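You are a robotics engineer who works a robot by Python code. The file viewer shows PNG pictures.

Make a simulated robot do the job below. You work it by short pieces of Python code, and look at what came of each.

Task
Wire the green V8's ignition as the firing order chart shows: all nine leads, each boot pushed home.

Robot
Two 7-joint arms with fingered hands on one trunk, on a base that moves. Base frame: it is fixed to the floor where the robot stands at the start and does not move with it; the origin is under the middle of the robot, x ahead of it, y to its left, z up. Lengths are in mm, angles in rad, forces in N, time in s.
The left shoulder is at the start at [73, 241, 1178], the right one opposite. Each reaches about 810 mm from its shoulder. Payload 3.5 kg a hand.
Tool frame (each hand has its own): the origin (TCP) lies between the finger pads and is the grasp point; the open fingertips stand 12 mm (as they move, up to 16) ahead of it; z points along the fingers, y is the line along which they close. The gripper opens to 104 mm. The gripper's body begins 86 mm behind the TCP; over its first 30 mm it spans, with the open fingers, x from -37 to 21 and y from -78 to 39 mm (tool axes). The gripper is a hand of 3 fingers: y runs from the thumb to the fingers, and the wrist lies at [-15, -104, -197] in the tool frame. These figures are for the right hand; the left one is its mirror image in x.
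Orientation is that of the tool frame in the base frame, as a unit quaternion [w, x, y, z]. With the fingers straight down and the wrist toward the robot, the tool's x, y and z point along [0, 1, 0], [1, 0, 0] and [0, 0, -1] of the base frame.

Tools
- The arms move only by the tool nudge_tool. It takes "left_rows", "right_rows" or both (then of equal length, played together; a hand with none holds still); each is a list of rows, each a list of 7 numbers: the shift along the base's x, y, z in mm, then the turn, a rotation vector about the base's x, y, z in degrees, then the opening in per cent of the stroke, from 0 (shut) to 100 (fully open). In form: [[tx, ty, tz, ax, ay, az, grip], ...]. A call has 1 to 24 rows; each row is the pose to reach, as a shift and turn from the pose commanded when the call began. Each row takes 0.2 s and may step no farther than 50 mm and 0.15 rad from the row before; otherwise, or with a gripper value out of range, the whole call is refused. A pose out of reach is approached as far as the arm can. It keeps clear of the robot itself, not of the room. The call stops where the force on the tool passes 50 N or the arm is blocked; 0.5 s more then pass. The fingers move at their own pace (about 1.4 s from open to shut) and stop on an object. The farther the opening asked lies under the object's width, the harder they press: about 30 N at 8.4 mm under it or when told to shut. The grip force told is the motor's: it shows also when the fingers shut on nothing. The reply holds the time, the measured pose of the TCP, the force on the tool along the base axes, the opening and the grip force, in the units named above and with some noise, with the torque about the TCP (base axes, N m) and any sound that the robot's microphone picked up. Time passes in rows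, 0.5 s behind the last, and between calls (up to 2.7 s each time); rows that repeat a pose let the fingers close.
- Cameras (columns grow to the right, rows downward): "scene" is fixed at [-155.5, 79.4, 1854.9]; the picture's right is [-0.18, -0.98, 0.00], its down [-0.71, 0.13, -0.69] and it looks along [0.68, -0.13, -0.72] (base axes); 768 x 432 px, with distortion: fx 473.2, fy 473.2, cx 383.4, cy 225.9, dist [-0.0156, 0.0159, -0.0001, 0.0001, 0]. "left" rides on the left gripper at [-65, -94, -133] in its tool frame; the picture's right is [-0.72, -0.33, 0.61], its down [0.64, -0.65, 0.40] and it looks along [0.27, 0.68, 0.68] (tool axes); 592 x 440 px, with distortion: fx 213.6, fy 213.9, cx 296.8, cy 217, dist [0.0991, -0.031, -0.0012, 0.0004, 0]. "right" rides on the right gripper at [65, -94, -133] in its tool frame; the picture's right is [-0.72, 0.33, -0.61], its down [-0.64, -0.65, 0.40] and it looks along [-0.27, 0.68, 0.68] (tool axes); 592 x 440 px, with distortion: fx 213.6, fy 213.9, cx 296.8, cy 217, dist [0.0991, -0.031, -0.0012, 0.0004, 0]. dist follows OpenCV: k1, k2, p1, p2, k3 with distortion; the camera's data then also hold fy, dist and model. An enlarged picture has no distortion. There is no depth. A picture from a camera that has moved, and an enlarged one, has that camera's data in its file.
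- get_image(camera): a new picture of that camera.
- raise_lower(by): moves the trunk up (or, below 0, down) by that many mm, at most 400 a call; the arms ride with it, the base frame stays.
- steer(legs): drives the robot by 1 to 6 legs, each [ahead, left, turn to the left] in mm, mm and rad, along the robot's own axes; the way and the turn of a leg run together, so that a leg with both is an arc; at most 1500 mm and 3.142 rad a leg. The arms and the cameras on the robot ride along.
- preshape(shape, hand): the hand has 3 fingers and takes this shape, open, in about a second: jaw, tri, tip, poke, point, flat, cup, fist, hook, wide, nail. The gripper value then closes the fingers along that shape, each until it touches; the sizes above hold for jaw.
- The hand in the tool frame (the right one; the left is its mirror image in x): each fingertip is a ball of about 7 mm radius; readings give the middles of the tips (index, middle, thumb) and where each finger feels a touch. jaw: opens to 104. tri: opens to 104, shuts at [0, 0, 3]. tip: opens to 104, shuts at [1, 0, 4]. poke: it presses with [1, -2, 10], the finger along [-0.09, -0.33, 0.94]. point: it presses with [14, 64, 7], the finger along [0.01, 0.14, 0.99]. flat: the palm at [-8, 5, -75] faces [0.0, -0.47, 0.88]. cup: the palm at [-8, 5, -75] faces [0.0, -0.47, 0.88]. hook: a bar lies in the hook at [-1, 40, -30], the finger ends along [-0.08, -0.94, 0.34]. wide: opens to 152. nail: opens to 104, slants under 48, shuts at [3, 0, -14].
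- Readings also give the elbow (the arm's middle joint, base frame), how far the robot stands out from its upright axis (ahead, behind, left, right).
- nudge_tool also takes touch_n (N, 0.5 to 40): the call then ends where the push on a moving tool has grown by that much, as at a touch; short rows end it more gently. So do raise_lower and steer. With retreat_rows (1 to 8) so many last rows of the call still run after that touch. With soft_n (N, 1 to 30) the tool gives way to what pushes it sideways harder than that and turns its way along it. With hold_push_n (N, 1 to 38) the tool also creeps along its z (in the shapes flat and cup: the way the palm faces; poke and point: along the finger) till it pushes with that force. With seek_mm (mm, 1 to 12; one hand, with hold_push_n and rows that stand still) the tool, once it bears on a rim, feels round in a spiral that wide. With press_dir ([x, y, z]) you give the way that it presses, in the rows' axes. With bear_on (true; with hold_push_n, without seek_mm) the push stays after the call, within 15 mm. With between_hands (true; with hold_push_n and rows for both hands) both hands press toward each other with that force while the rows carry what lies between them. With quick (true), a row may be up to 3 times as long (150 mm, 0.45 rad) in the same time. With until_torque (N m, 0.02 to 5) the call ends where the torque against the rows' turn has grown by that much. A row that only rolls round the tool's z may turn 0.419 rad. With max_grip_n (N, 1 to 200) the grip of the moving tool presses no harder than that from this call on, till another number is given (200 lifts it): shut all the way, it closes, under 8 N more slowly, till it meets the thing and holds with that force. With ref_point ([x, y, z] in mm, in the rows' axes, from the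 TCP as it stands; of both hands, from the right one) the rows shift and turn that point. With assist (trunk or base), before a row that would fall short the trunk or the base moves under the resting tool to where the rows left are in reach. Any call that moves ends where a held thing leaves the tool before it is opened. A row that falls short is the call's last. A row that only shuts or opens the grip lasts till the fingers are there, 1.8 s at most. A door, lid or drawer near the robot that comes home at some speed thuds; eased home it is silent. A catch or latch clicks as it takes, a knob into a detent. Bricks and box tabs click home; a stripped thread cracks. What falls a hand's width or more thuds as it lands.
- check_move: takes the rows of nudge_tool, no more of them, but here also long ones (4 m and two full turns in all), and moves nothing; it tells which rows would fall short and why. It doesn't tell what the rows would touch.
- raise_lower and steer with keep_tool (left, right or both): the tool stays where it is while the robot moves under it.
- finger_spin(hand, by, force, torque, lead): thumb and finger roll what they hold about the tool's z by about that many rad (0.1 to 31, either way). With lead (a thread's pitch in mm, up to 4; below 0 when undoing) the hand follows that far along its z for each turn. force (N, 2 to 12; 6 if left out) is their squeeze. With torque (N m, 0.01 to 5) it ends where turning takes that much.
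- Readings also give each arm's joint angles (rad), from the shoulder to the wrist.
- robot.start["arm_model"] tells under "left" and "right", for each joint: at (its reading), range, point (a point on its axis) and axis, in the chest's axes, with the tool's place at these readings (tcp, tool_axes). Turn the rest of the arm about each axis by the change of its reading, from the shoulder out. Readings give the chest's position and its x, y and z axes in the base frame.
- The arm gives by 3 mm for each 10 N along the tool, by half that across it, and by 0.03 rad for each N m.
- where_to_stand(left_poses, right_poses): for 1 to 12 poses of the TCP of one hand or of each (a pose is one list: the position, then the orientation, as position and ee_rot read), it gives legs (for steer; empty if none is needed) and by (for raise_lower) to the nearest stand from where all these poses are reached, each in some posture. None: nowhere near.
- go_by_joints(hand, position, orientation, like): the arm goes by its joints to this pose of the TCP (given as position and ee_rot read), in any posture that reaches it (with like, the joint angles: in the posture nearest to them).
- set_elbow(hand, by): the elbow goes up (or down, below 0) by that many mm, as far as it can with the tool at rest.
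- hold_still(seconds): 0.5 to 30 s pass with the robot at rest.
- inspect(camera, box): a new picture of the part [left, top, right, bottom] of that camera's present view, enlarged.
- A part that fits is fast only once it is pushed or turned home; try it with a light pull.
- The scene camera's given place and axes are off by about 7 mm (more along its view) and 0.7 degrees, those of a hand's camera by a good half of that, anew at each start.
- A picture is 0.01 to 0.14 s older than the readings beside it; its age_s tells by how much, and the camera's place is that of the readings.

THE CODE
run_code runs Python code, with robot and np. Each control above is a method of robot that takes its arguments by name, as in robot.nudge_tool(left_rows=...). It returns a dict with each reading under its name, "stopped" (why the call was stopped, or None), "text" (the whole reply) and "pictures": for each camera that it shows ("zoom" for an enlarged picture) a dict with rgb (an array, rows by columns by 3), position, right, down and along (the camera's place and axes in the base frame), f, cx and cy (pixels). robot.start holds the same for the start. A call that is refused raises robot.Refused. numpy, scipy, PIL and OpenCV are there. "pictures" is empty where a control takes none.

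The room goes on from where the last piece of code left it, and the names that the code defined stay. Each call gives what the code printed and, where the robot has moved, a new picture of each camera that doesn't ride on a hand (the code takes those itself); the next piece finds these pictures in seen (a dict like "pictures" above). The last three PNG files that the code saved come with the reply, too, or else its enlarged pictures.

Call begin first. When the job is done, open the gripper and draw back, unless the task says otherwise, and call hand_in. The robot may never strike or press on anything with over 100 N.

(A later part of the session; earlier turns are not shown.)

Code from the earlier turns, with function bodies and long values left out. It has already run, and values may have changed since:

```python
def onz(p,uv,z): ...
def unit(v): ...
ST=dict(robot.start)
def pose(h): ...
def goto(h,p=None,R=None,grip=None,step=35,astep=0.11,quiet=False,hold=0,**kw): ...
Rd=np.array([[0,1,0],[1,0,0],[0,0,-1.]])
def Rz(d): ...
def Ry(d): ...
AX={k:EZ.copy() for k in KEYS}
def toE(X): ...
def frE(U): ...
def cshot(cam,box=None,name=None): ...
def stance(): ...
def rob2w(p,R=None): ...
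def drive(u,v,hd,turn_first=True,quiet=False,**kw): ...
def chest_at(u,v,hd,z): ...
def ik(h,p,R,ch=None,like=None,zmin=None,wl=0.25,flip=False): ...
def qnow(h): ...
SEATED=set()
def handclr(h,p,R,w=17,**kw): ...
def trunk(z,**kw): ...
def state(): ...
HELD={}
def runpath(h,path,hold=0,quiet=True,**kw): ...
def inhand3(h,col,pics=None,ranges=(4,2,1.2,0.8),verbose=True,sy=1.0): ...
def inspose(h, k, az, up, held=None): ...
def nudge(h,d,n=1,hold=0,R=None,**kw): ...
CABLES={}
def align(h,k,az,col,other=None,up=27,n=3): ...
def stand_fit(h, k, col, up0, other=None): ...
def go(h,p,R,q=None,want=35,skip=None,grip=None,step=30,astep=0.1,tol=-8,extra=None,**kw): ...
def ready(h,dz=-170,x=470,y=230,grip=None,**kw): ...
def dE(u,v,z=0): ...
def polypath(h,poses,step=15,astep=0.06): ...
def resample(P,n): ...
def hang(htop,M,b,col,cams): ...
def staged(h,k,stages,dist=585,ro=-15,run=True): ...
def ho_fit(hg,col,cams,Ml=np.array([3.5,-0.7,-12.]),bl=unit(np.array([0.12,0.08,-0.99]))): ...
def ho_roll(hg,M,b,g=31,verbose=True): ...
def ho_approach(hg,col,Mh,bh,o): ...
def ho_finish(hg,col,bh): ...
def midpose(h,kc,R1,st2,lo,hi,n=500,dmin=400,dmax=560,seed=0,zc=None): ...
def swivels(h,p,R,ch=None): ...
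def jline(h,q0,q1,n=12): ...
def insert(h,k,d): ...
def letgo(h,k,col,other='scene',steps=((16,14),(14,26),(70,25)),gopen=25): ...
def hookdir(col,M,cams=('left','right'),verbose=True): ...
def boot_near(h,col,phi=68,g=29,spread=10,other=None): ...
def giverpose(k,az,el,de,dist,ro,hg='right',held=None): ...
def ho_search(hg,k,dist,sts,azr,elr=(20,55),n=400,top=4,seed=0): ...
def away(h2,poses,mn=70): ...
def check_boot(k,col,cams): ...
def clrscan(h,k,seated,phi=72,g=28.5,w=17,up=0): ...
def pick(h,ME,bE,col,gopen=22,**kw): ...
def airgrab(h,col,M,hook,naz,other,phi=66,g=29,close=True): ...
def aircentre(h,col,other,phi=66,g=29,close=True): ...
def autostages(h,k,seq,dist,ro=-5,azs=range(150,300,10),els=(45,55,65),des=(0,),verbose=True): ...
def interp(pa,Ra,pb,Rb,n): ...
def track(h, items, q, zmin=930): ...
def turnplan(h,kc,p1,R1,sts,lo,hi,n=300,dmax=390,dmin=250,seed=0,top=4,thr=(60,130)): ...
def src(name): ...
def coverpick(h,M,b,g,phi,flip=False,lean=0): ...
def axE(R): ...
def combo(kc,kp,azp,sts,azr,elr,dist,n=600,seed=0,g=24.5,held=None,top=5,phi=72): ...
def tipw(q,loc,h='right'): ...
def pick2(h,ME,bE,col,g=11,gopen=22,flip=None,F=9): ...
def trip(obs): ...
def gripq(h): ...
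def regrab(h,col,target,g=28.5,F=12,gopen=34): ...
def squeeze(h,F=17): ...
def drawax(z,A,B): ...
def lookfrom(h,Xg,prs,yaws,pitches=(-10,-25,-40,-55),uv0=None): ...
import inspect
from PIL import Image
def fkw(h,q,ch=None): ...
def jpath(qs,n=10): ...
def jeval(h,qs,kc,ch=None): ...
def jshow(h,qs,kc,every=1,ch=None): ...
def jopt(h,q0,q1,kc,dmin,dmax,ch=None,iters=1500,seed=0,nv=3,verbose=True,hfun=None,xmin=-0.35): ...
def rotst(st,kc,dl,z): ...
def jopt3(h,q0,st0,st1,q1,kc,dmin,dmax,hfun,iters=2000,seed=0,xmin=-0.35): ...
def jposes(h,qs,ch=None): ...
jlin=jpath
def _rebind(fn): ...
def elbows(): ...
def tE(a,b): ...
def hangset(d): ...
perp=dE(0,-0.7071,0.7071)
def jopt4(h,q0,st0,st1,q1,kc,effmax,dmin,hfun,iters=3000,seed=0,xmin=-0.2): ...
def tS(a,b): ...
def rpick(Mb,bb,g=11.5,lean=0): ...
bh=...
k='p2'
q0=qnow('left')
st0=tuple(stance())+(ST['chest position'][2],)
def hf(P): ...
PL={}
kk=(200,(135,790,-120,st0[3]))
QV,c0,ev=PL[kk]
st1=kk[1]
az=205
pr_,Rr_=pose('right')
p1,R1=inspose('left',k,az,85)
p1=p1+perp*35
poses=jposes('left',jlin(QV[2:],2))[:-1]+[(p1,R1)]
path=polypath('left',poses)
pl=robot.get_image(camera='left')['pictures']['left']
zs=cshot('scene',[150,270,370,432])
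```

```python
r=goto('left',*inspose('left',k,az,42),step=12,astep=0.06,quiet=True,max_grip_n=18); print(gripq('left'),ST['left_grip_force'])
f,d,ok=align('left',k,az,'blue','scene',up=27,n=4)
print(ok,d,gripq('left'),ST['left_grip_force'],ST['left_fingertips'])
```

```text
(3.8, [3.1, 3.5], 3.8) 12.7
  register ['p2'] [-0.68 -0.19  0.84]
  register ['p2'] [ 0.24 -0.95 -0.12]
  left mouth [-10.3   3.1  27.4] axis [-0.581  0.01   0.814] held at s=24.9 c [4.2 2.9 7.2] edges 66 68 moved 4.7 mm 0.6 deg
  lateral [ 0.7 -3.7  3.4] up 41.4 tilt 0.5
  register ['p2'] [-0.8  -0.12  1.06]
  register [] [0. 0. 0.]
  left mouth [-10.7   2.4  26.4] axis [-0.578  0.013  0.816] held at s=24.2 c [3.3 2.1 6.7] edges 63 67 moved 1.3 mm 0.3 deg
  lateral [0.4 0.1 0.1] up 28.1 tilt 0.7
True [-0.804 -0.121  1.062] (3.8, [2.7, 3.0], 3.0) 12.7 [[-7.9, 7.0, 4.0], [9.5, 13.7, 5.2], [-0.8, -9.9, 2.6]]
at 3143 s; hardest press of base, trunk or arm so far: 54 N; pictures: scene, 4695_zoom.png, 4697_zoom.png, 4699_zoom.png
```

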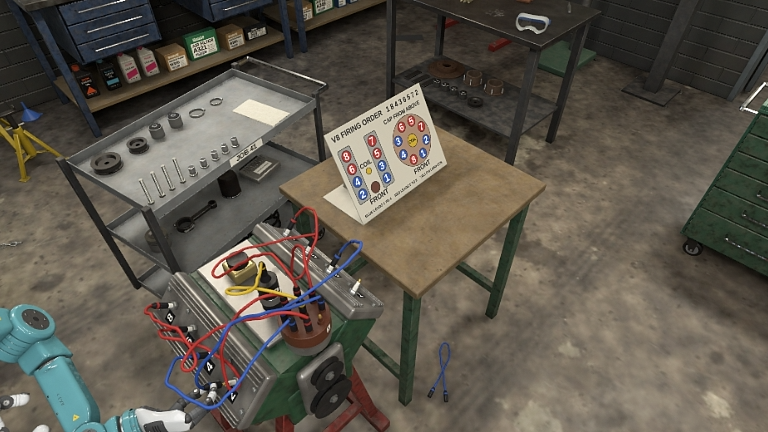

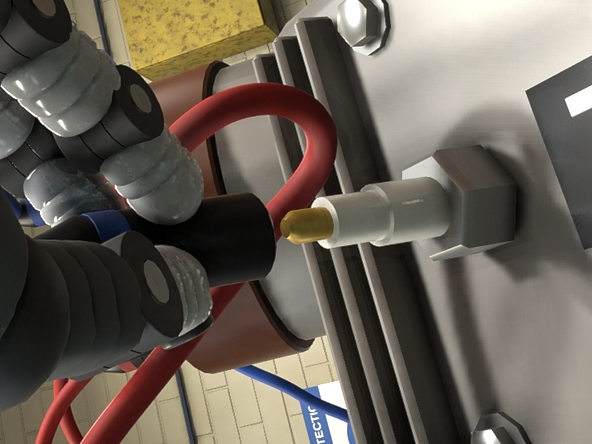

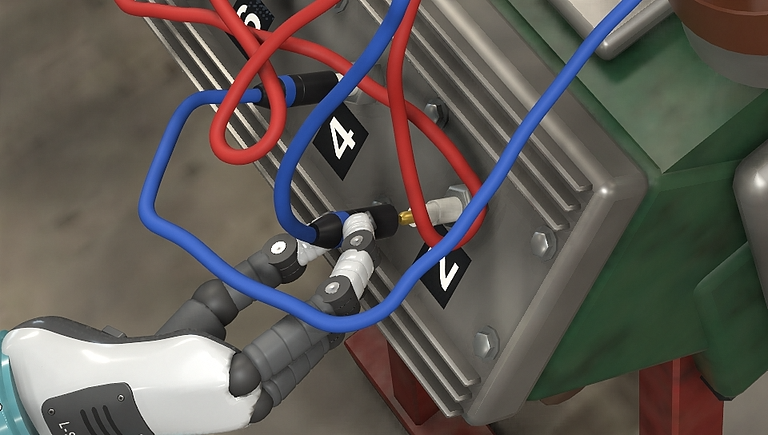

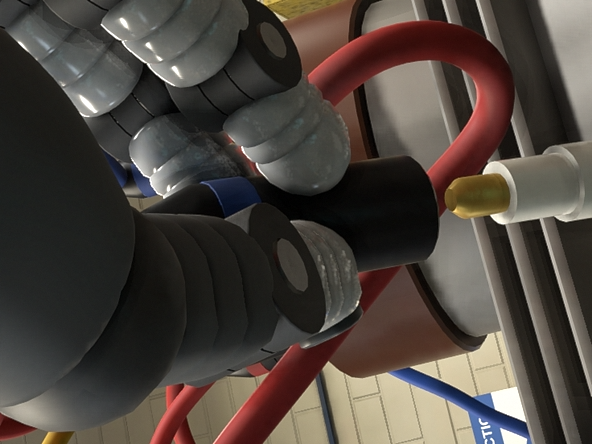

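```python
c=handclr('left',*inspose('left',k,az,-2),cables=False); print(c)
if min(c)>1:
    snap,up,F0=insert('left',k,d); print(snap,up,F0,ST['left_fingertips'])
```

```text
(np.float64(6.075156286267823), np.float64(78.13558493257634))
  up 15.8 lat [-0.   0.8 -0.7] Fax 0.1 Flat [-0.3  0.  -0.2] w 3.8  []
  up 12.9 lat [ 0.   0.6 -0.5] Fax -0.1 Flat [-0.1  0.  -0.1] w 3.8  []
  up 9.9 lat [-0.8  0.5 -0.8] Fax 2.9 Flat [-1.  -1.   0.3] w 3.6  []
  up 6.9 lat [-0.7 -0.  -0.3] Fax 5.3 Flat [-1.5 -1.1  0.1] w 3.6  []
  grip 4.2 19.3 [[-4.0, 8.3, 10.0], [8.8, 9.9, 4.9], [2.1, -5.1, 4.0]]
  up 4.8 lat [-1.5 -0.3 -0.6] Fax 11.7 Flat [-1.1  0.4 -0.9] w 4.6  []
  up 3.1 lat [-1.7  0.1 -1. ] Fax 15.3 Flat [-1.6 -0.4 -0.6] w 4.7  []
  HEARD snap
  up -0.6 lat [-1.8  0.5 -1.4] Fax 14.5 Flat [-0.8 -0.7  0.1] w 4.7  [('heard', 'snap')]
   [[-3.9, 7.6, 10.0], [9.0, 10.2, 4.4], [3.4, -5.3, 3.5]] 19.3
snap True
t 3154 stance [ 136.  791. -120.] chest z 1249.1
  L E [ 44.4 221.  846.5] F [-4.5, -0.3, 0.1] w 4.8 gf 19.0 q [ 0.52  0.44 -1.27  1.44 -1.15 -1.22  0.76]
  R E [-100.3  435.4 1298.5] F [0.4, -0.4, 0.2] w 27.8 gf 0.1 q [ 1.58  1.04 -1.25  2.32  0.65 -0.1   0.37]
True 6.872727915003397 [-0.11 -0.27  0.06] [[-8.2, 8.3, 4.5], [10.2, 14.1, 4.8], [0.2, -9.6, 3.3]]
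at 3154 s; hardest press of base, trunk or arm so far: 54 N; pictures: scene, a.png
```

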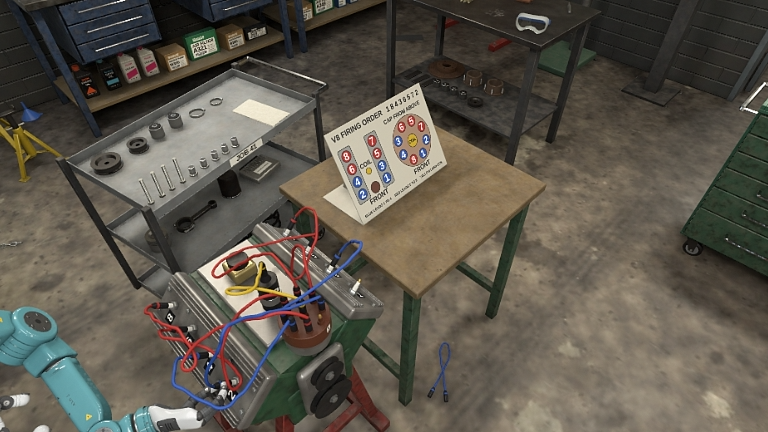

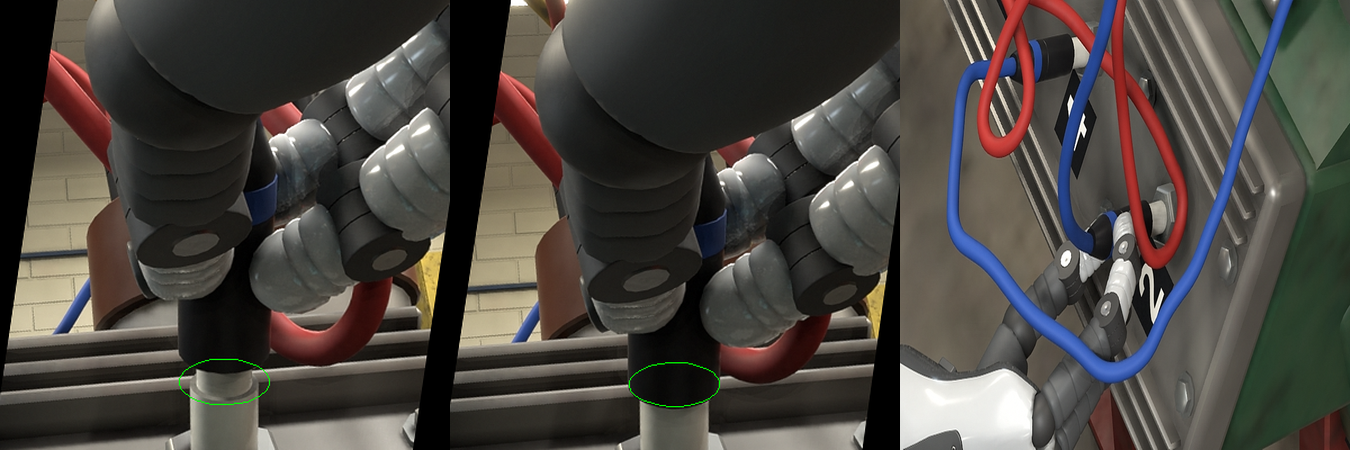

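```python
def letgo2(h,k,col,other='scene',gopen=26,steps=((14,10),(16,24),(50,25))):
    pt,Rt=pose(h); goto(h,pt,Rt,grip=gopen,hold=5,quiet=True)
    tips=np.array(ST[h+'_fingertips']); print('  tips',tips.tolist(),ST[h+'_touch'],ST[h+'_contact_force'])
    if min(tips[0,1],tips[1,1],-tips[2,1])<gopen*0.52+3: print('  NOT OPEN'); return False
    SEATED.add(k); a=AX[k]; nl=unit(Rt[:,0]-a*(Rt[:,0]@a))*(1 if h=='left' else -1)
    for s1,s2 in steps:
        r=nudge(h,-nl*s1+a*s2,n=max(2,int(np.hypot(s1,s2)/10)+1),touch_n=4); print('  ',r['stopped'],ST[h+'_contact_force'],ST[h+'_touch'])
        if r['stopped']: return False
    return True
ok=letgo2('left',k,'blue',steps=((14,10),(16,24)))
print(ok); state()
pl=robot.get_image(camera='left')['pictures']['left']; Image.fromarray(pl['rgb']).resize((1184,880)).save('a.png')
zs=cshot('scene',[150,330,286,432]); Image.fromarray(zs['rgb']).save('b.png')
```

```text
tips [[-9.0, 20.0, 3.9], [9.1, 21.2, 3.9], [0.3, -22.0, 4.0]] None [-0.1, 0.1, -0.1]
   None [-0.4, -0.7, 0.0] None
   None [0.2, 0.7, 0.4] None
True
t 3160 stance [ 136.  791. -120.] chest z 1248.8
  L E [ 32.9 265.1 854.4] F [0.2, 0.7, 0.4] w 27.6 gf 0.0 q [ 0.47  0.4  -1.28  1.51 -1.18 -1.31  0.67]
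  R E [ -99.7  435.6 1298.5] F [0.1, -0.4, -0.3] w 27.8 gf 0.1 q [ 1.57  1.04 -1.25  2.32  0.65 -0.1   0.37]
at 3160 s; hardest press of base, trunk or arm so far: 54 N; pictures: scene, a.png, b.png
```

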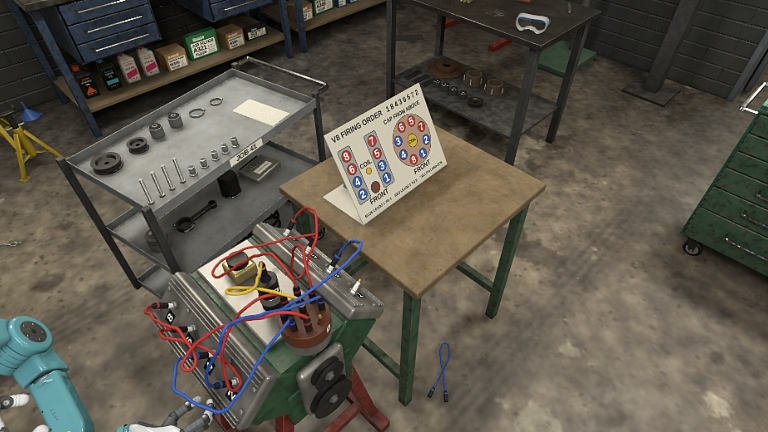

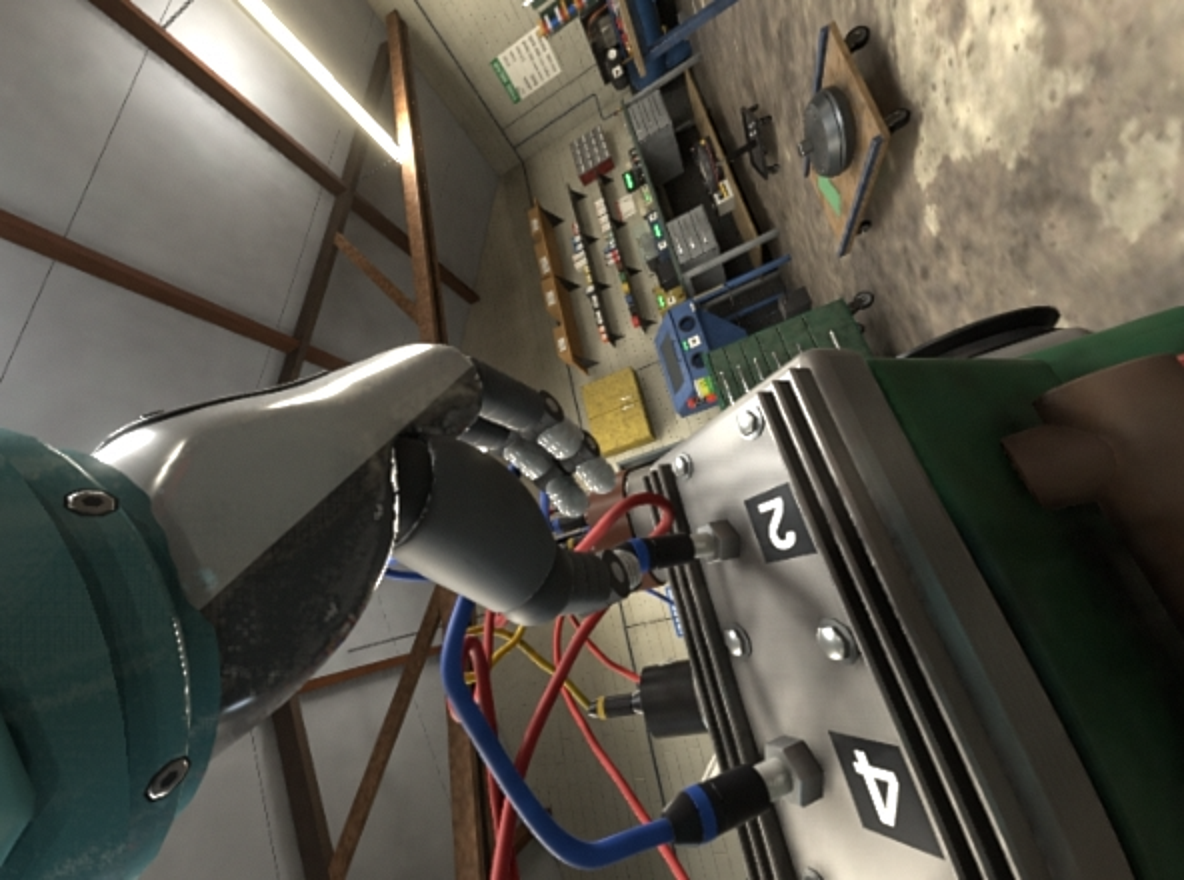

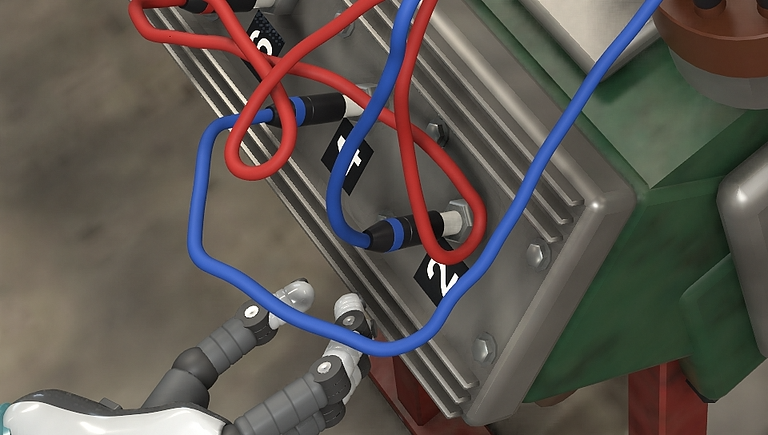

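```python
r=nudge('left',dE(10,90,-10),n=6,touch_n=4); print(r['stopped'],ST['left_contact_force'])
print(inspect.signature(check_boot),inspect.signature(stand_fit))
for kk_,col in (('p2','blue'),('p4','blue'),('p6','red'),('p8','red')):
    try: r=check_boot(kk_,col,('left','scene'))
    except Exception as e: print(kk_,e)
```

```text
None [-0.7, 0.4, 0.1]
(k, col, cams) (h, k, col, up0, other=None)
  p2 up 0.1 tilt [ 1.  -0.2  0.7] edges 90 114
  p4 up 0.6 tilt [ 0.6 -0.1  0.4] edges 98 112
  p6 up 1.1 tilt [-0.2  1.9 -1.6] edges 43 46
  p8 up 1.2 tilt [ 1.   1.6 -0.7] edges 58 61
at 3164 s; hardest press of base, trunk or arm so far: 54 N; pictures: scene, 4736_zoom.png, 4738_zoom.png, 4740_zoom.png
```

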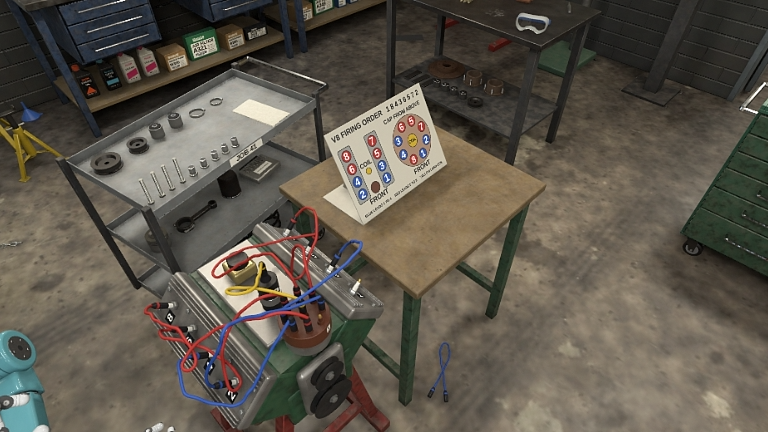

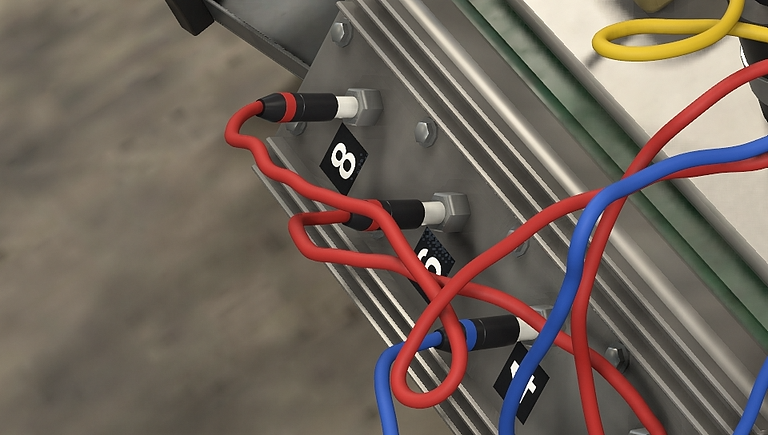

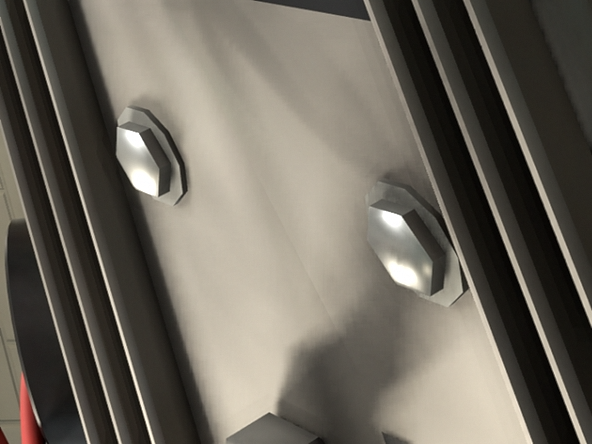

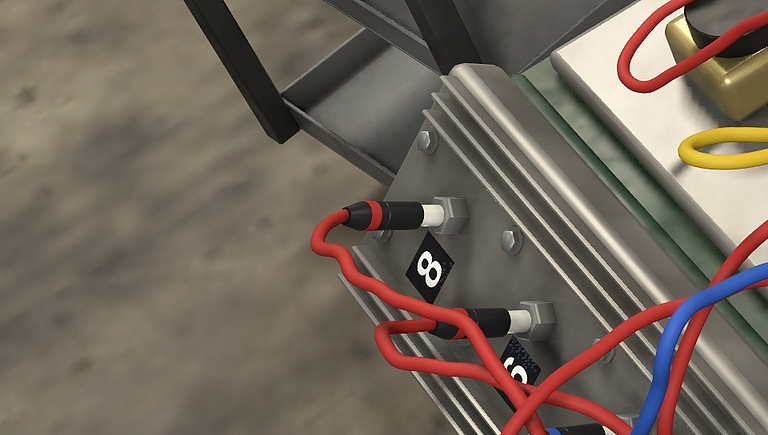

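```python
CABLES.pop('up',None)
CABLES['4']=np.array([frE(x) for x in resample(np.array([(-16,40,997),(-15,120,960),(-15,230,900),(30,280,905),(100,290,905),(135,255,890),(140,240,874)],float),50)])
CABLES['2']=np.array([frE(x) for x in resample(np.array([(-16,-40,997),(5,30,1020),(60,110,1020),(65,190,960),(55,245,895),(45,240,877)],float),50)])
r=nudge('left',dE(20,30,100),n=4,touch_n=4); print(r['stopped'])
ready('left',dz=-70,x=450,y=280); ready('right',dz=-70,x=450,y=260); elbows()
trunk(1465)
drive(-300,680,-70,turn_first=False,quiet=True); elbows()
drive(-650,420,-40,turn_first=False,quiet=True)
drive(-950,50,-40,turn_first=False,quiet=True)
state()
```

```text
None
elbows [ 440.  380. 1113.] [-394.  938. 1265.]
  * hardest press of base, trunk or arm so far 54 N
  * stops so far 2, the hardest at 52 N
elbows [ 223.  704. 1370.] [-732.  359. 1443.]
t 3193 stance [-946.   49.  -40.] chest z 1464.0
  L E [-427.3  -22.8 1396.6] F [0.1, 0.2, 0.1] w 27.6 gf 0.1 q [ 0.81  1.02 -0.22  2.14  1.25 -1.46  0.31]
  R E [-772.5 -438.1 1396.9] F [-0.2, -0.6, -0.1] w 27.8 gf 0.1 q [ 1.2   1.25 -0.78  2.17  1.33 -1.16  0.46]
at 3193 s; hardest press of base, trunk or arm so far: 54 N; pictures: scene
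```

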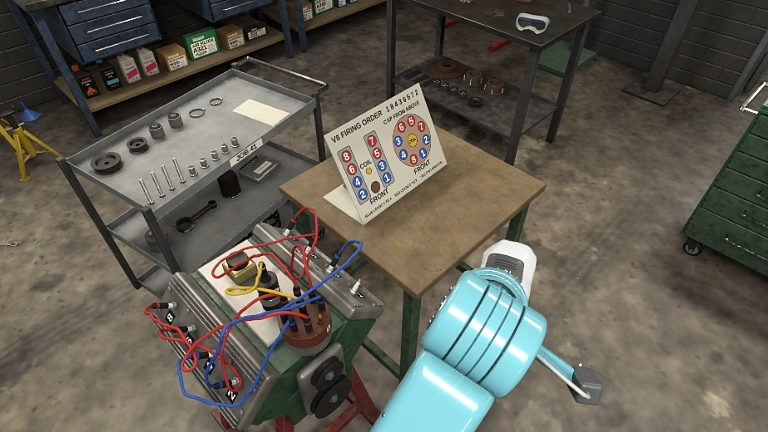

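```python
p,R=rob2w([450,200,1560],Rz(-10)@Ry(-35)@Rd); s=ik('left',p,R,like=qnow('left')); print(s['score'],s['q'])
go('left',p,R,q=s['q'])
views={}
for hd,nm in ((-105,'a'),(-165,'b'),(135,'c')):
    st=stance(); drive(st[0],st[1],hd if hd<0 else hd-360,quiet=True)
    pl=robot.get_image(camera='left')['pictures']['left']; views[nm]=pl; Image.fromarray(pl['rgb']).resize((1184,880)).save(nm+'.png')
state()
```

```text
0.19233449040522999 [ 1.542  0.882 -0.682  2.23   0.964 -1.612  0.888]
t 3204 stance [-946.   48.  135.] chest z 1463.6
  L E [-1413.9   220.2  1559.4] F [0.7, -0.5, -0.5] w 27.6 gf 0.0 q [ 1.39  0.72 -0.46  2.23  0.86 -1.78  0.76]
  R E [-1082.5   548.6  1395.8] F [-0.4, 0.6, 0.4] w 27.8 gf 0.1 q [ 1.2   1.25 -0.78  2.17  1.33 -1.16  0.46]
at 3204 s; hardest press of base, trunk or arm so far: 54 N; pictures: scene, a.png, b.png, c.png
```

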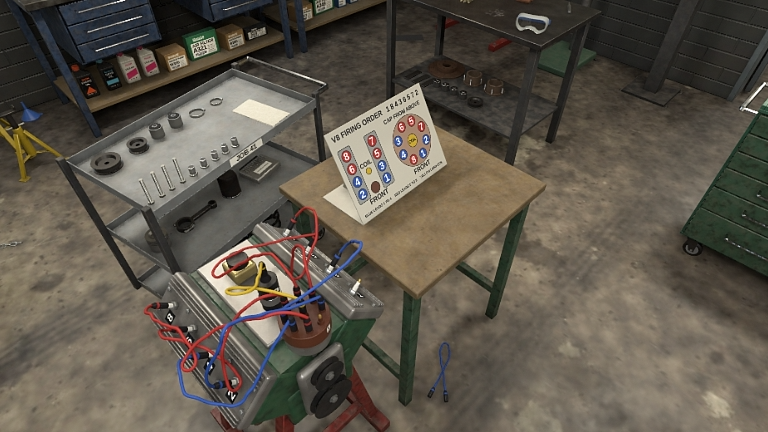

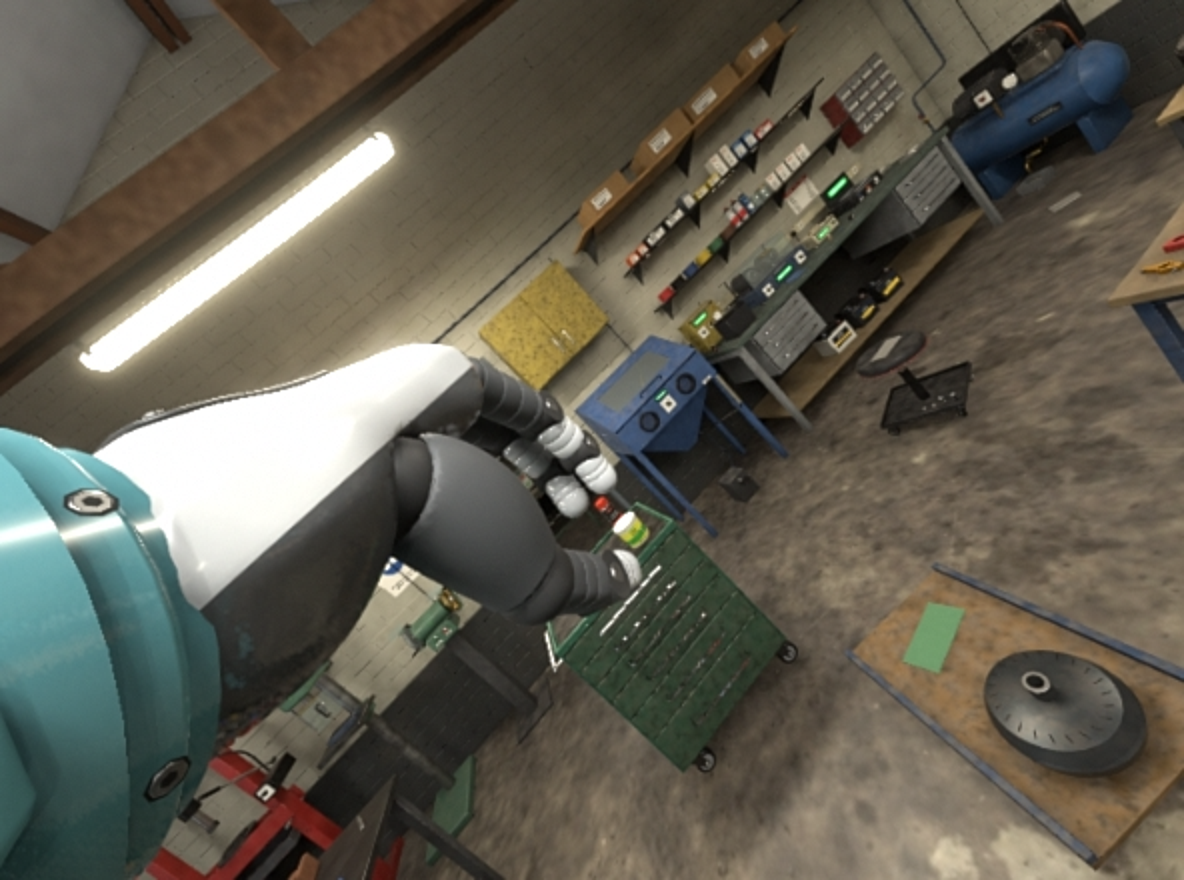

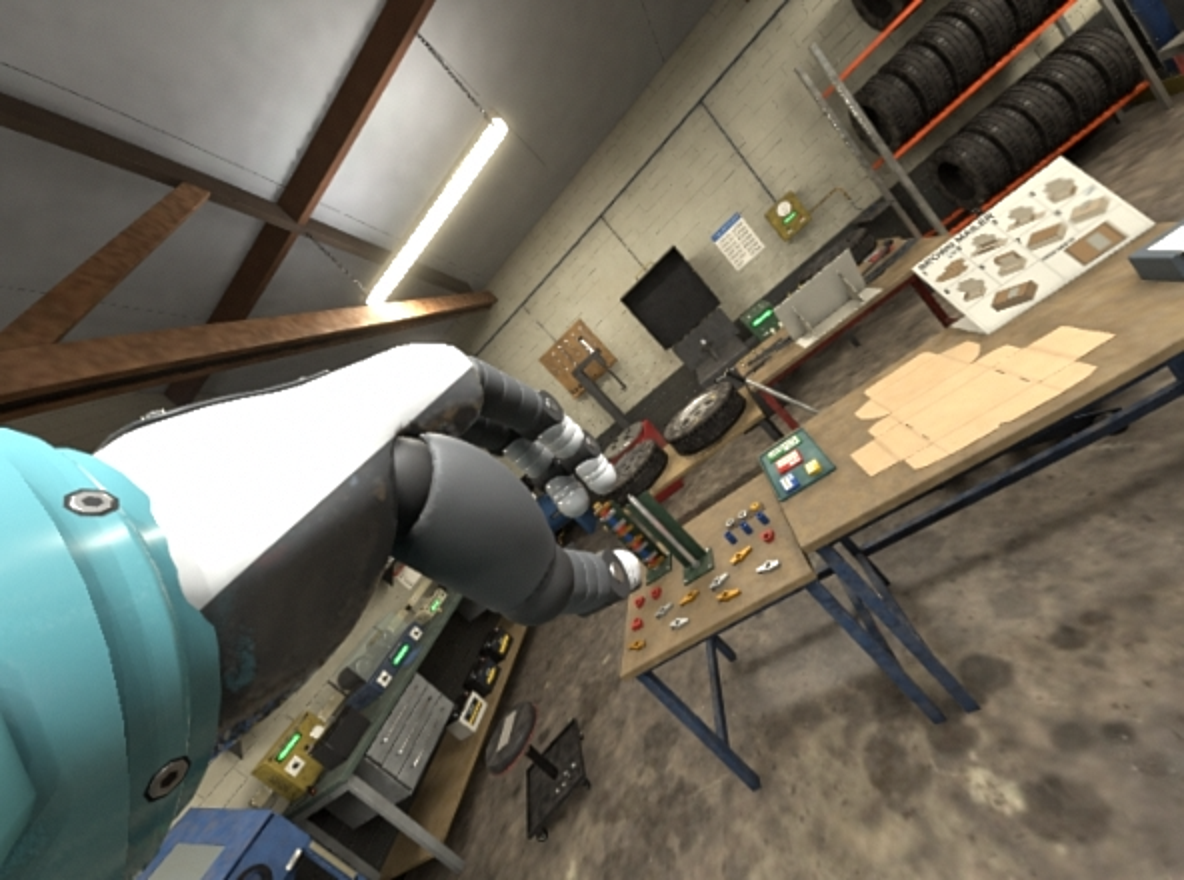

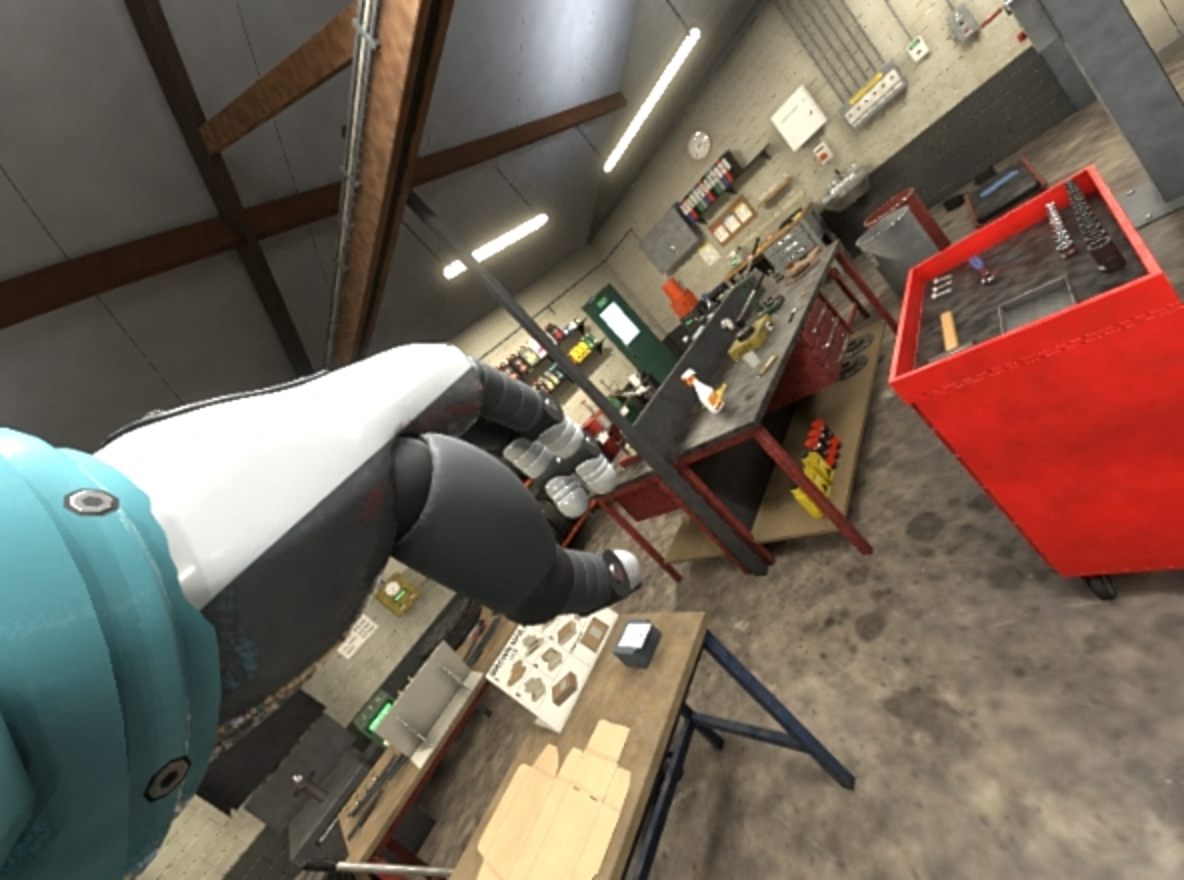

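```python
za=cshot('left',[325,120,425,215]); Image.fromarray(za['rgb']).save('a.png')
zb=cshot('left',[155,300,275,430]); Image.fromarray(zb['rgb']).save('b.png')
zc=cshot('left',[440,80,590,195]); Image.fromarray(zc['rgb']).save('c.png')
vb=views['b']; vc=views['c']; va=views['a']
for nm,v,px in (('trestle leg',vc,(425,392)),('red bench leg',vc,(434,275)),('post',vc,(380,286)),('red bench2 leg',vc,(340,289)),('cab caster',vc,(552,297)),('trestle2 leg',vb,(377,393)),('trestle3',vb,(470,359)),('dolly',va,(425,335)),('dolly',va,(548,435)),('dolly',va,(468,292)),('green cab',va,(353,385)),('green cab',va,(394,331)),('stool',va,(465,210))):
    print(nm,toE(onz(v,px,0)).round(0))
```

```text
trestle leg [-2354.   742.     0.]
red bench leg [-2380.  1710.     0.]
post [-2957.  1640.     0.]
red bench2 leg [-3624.  1660.     0.]
cab caster [-1683.  1430.     0.]
trestle2 leg [-2348. -1167.    -0.]
trestle3 [-2346.  -473.     0.]
dolly [-1175. -1735.     0.]
dolly [-1106. -1004.     0.]
dolly [-1644. -1674.     0.]
green cab [ -492. -1978.     0.]
green cab [-1051. -1974.     0.]
stool [-2571. -2240.     0.]
at 3204 s; hardest press of base, trunk or arm so far: 54 N; pictures: a.png, b.png, c.png
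```

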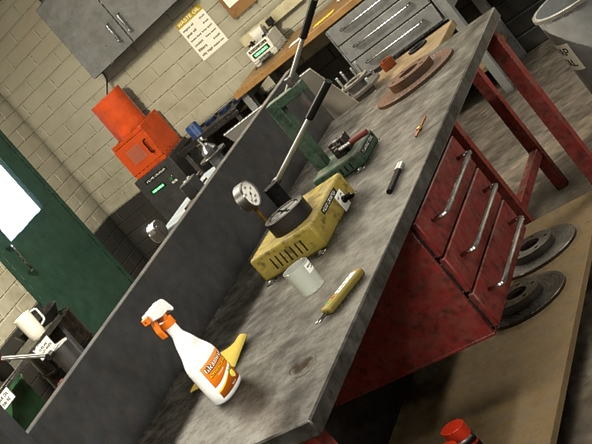

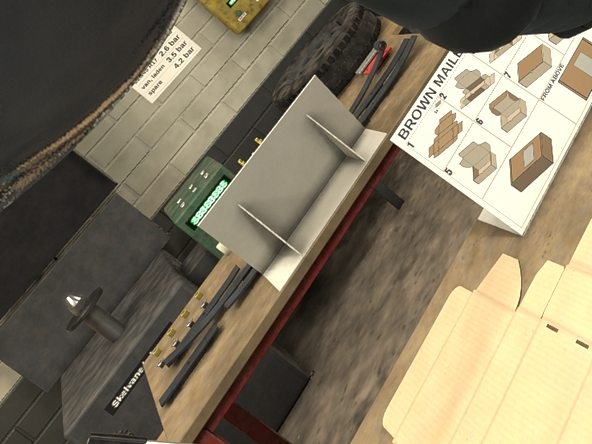

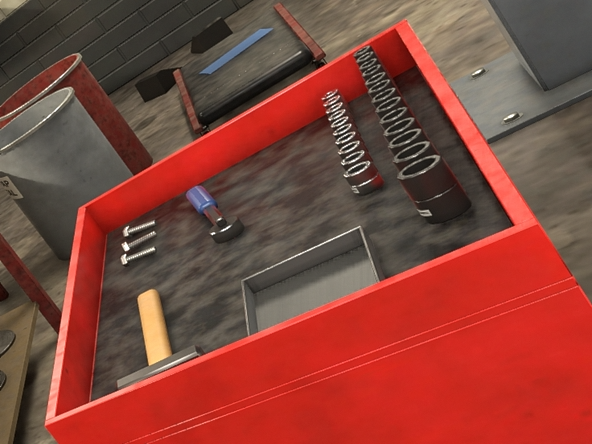

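```python
drive(-946,48,200,quiet=True); drive(-946,48,-90,quiet=True)
drive(-680,-400,-90,turn_first=False,quiet=True)
drive(-680,-1250,-90,turn_first=False,quiet=True)
state()
pl=robot.get_image(camera='left')['pictures']['left']; Image.fromarray(pl['rgb']).resize((1184,880)).save('a.png')
pr=robot.get_image(camera='right')['pictures']['right']; Image.fromarray(pr['rgb']).resize((1184,880)).save('b.png')
```

```text
t 3220 stance [ -674. -1264.   -90.] chest z 1463.5
  L E [ -470.5 -1718.2  1560.8] F [0.5, -0.9, 0.0] w 27.6 gf 0.2 q [ 1.39  0.72 -0.46  2.23  0.86 -1.78  0.76]
  R E [ -937.5 -1713.5  1395.5] F [0.5, 0.4, 0.3] w 27.8 gf 0.0 q [ 1.2   1.25 -0.78  2.17  1.33 -1.16  0.46]
at 3220 s; hardest press of base, trunk or arm so far: 54 N; pictures: scene, a.png, b.png
```

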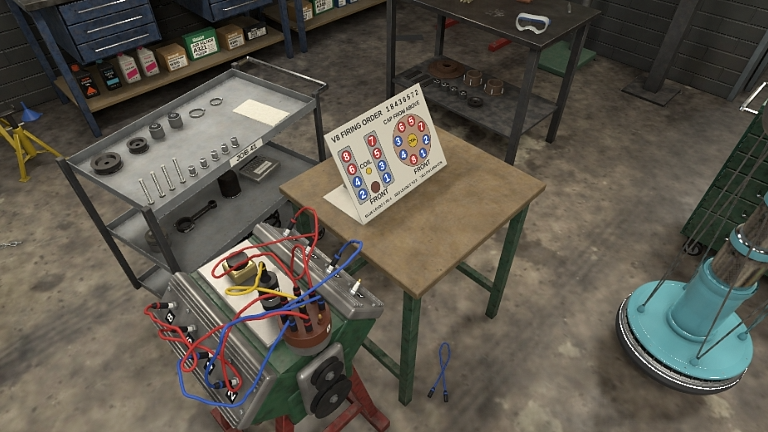

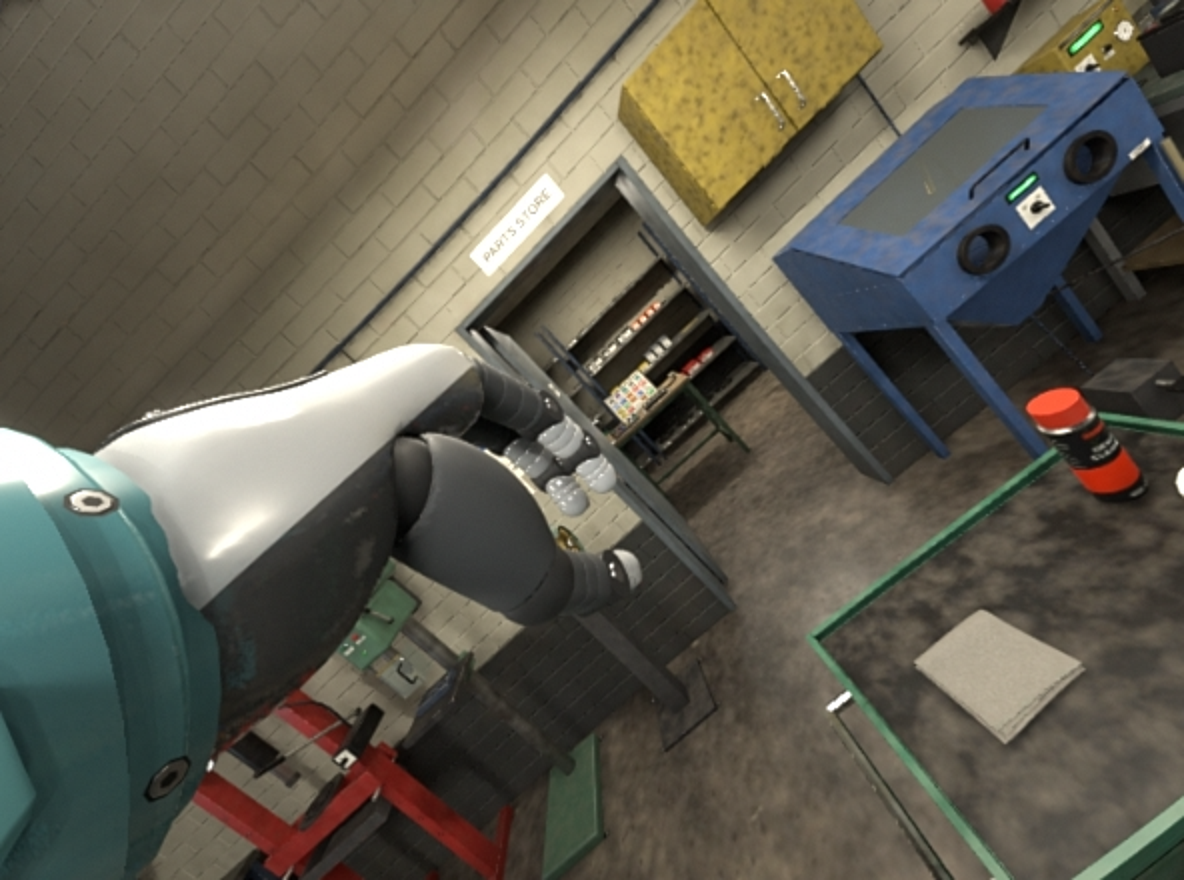

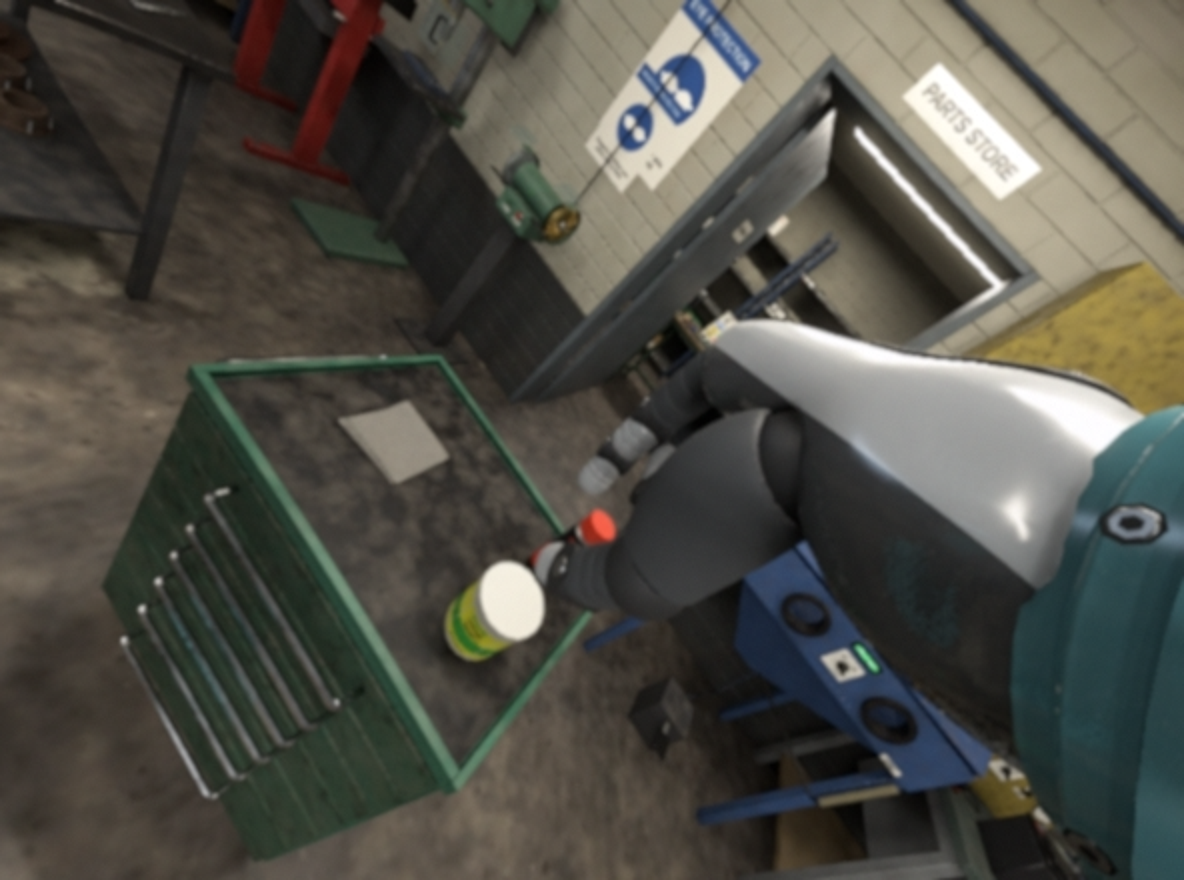

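```python
ready('left',dz=-70,x=450,y=280)
drive(-100,-1480,-40,turn_first=False,quiet=True)
drive(80,-2030,0,turn_first=False,quiet=True)
state()
pl=robot.get_image(camera='left')['pictures']['left']; Image.fromarray(pl['rgb']).resize((1184,880)).save('a.png')
pr=robot.get_image(camera='right')['pictures']['right']; Image.fromarray(pr['rgb']).resize((1184,880)).save('b.png')
```

```text
t 3233 stance [   93. -2038.    -0.] chest z 1464.6
  L E [  537.2 -1752.1  1394. ] F [0.5, 0.3, -0.1] w 27.6 gf 0.1 q [ 0.8   1.05 -0.23  2.14  1.25 -1.43  0.31]
  R E [  538.4 -2298.3  1395. ] F [0.5, -1.3, -0.6] w 27.8 gf 0.1 q [ 1.2   1.25 -0.78  2.17  1.33 -1.16  0.46]
at 3233 s; hardest press of base, trunk or arm so far: 54 N; pictures: scene, a.png, b.png
```

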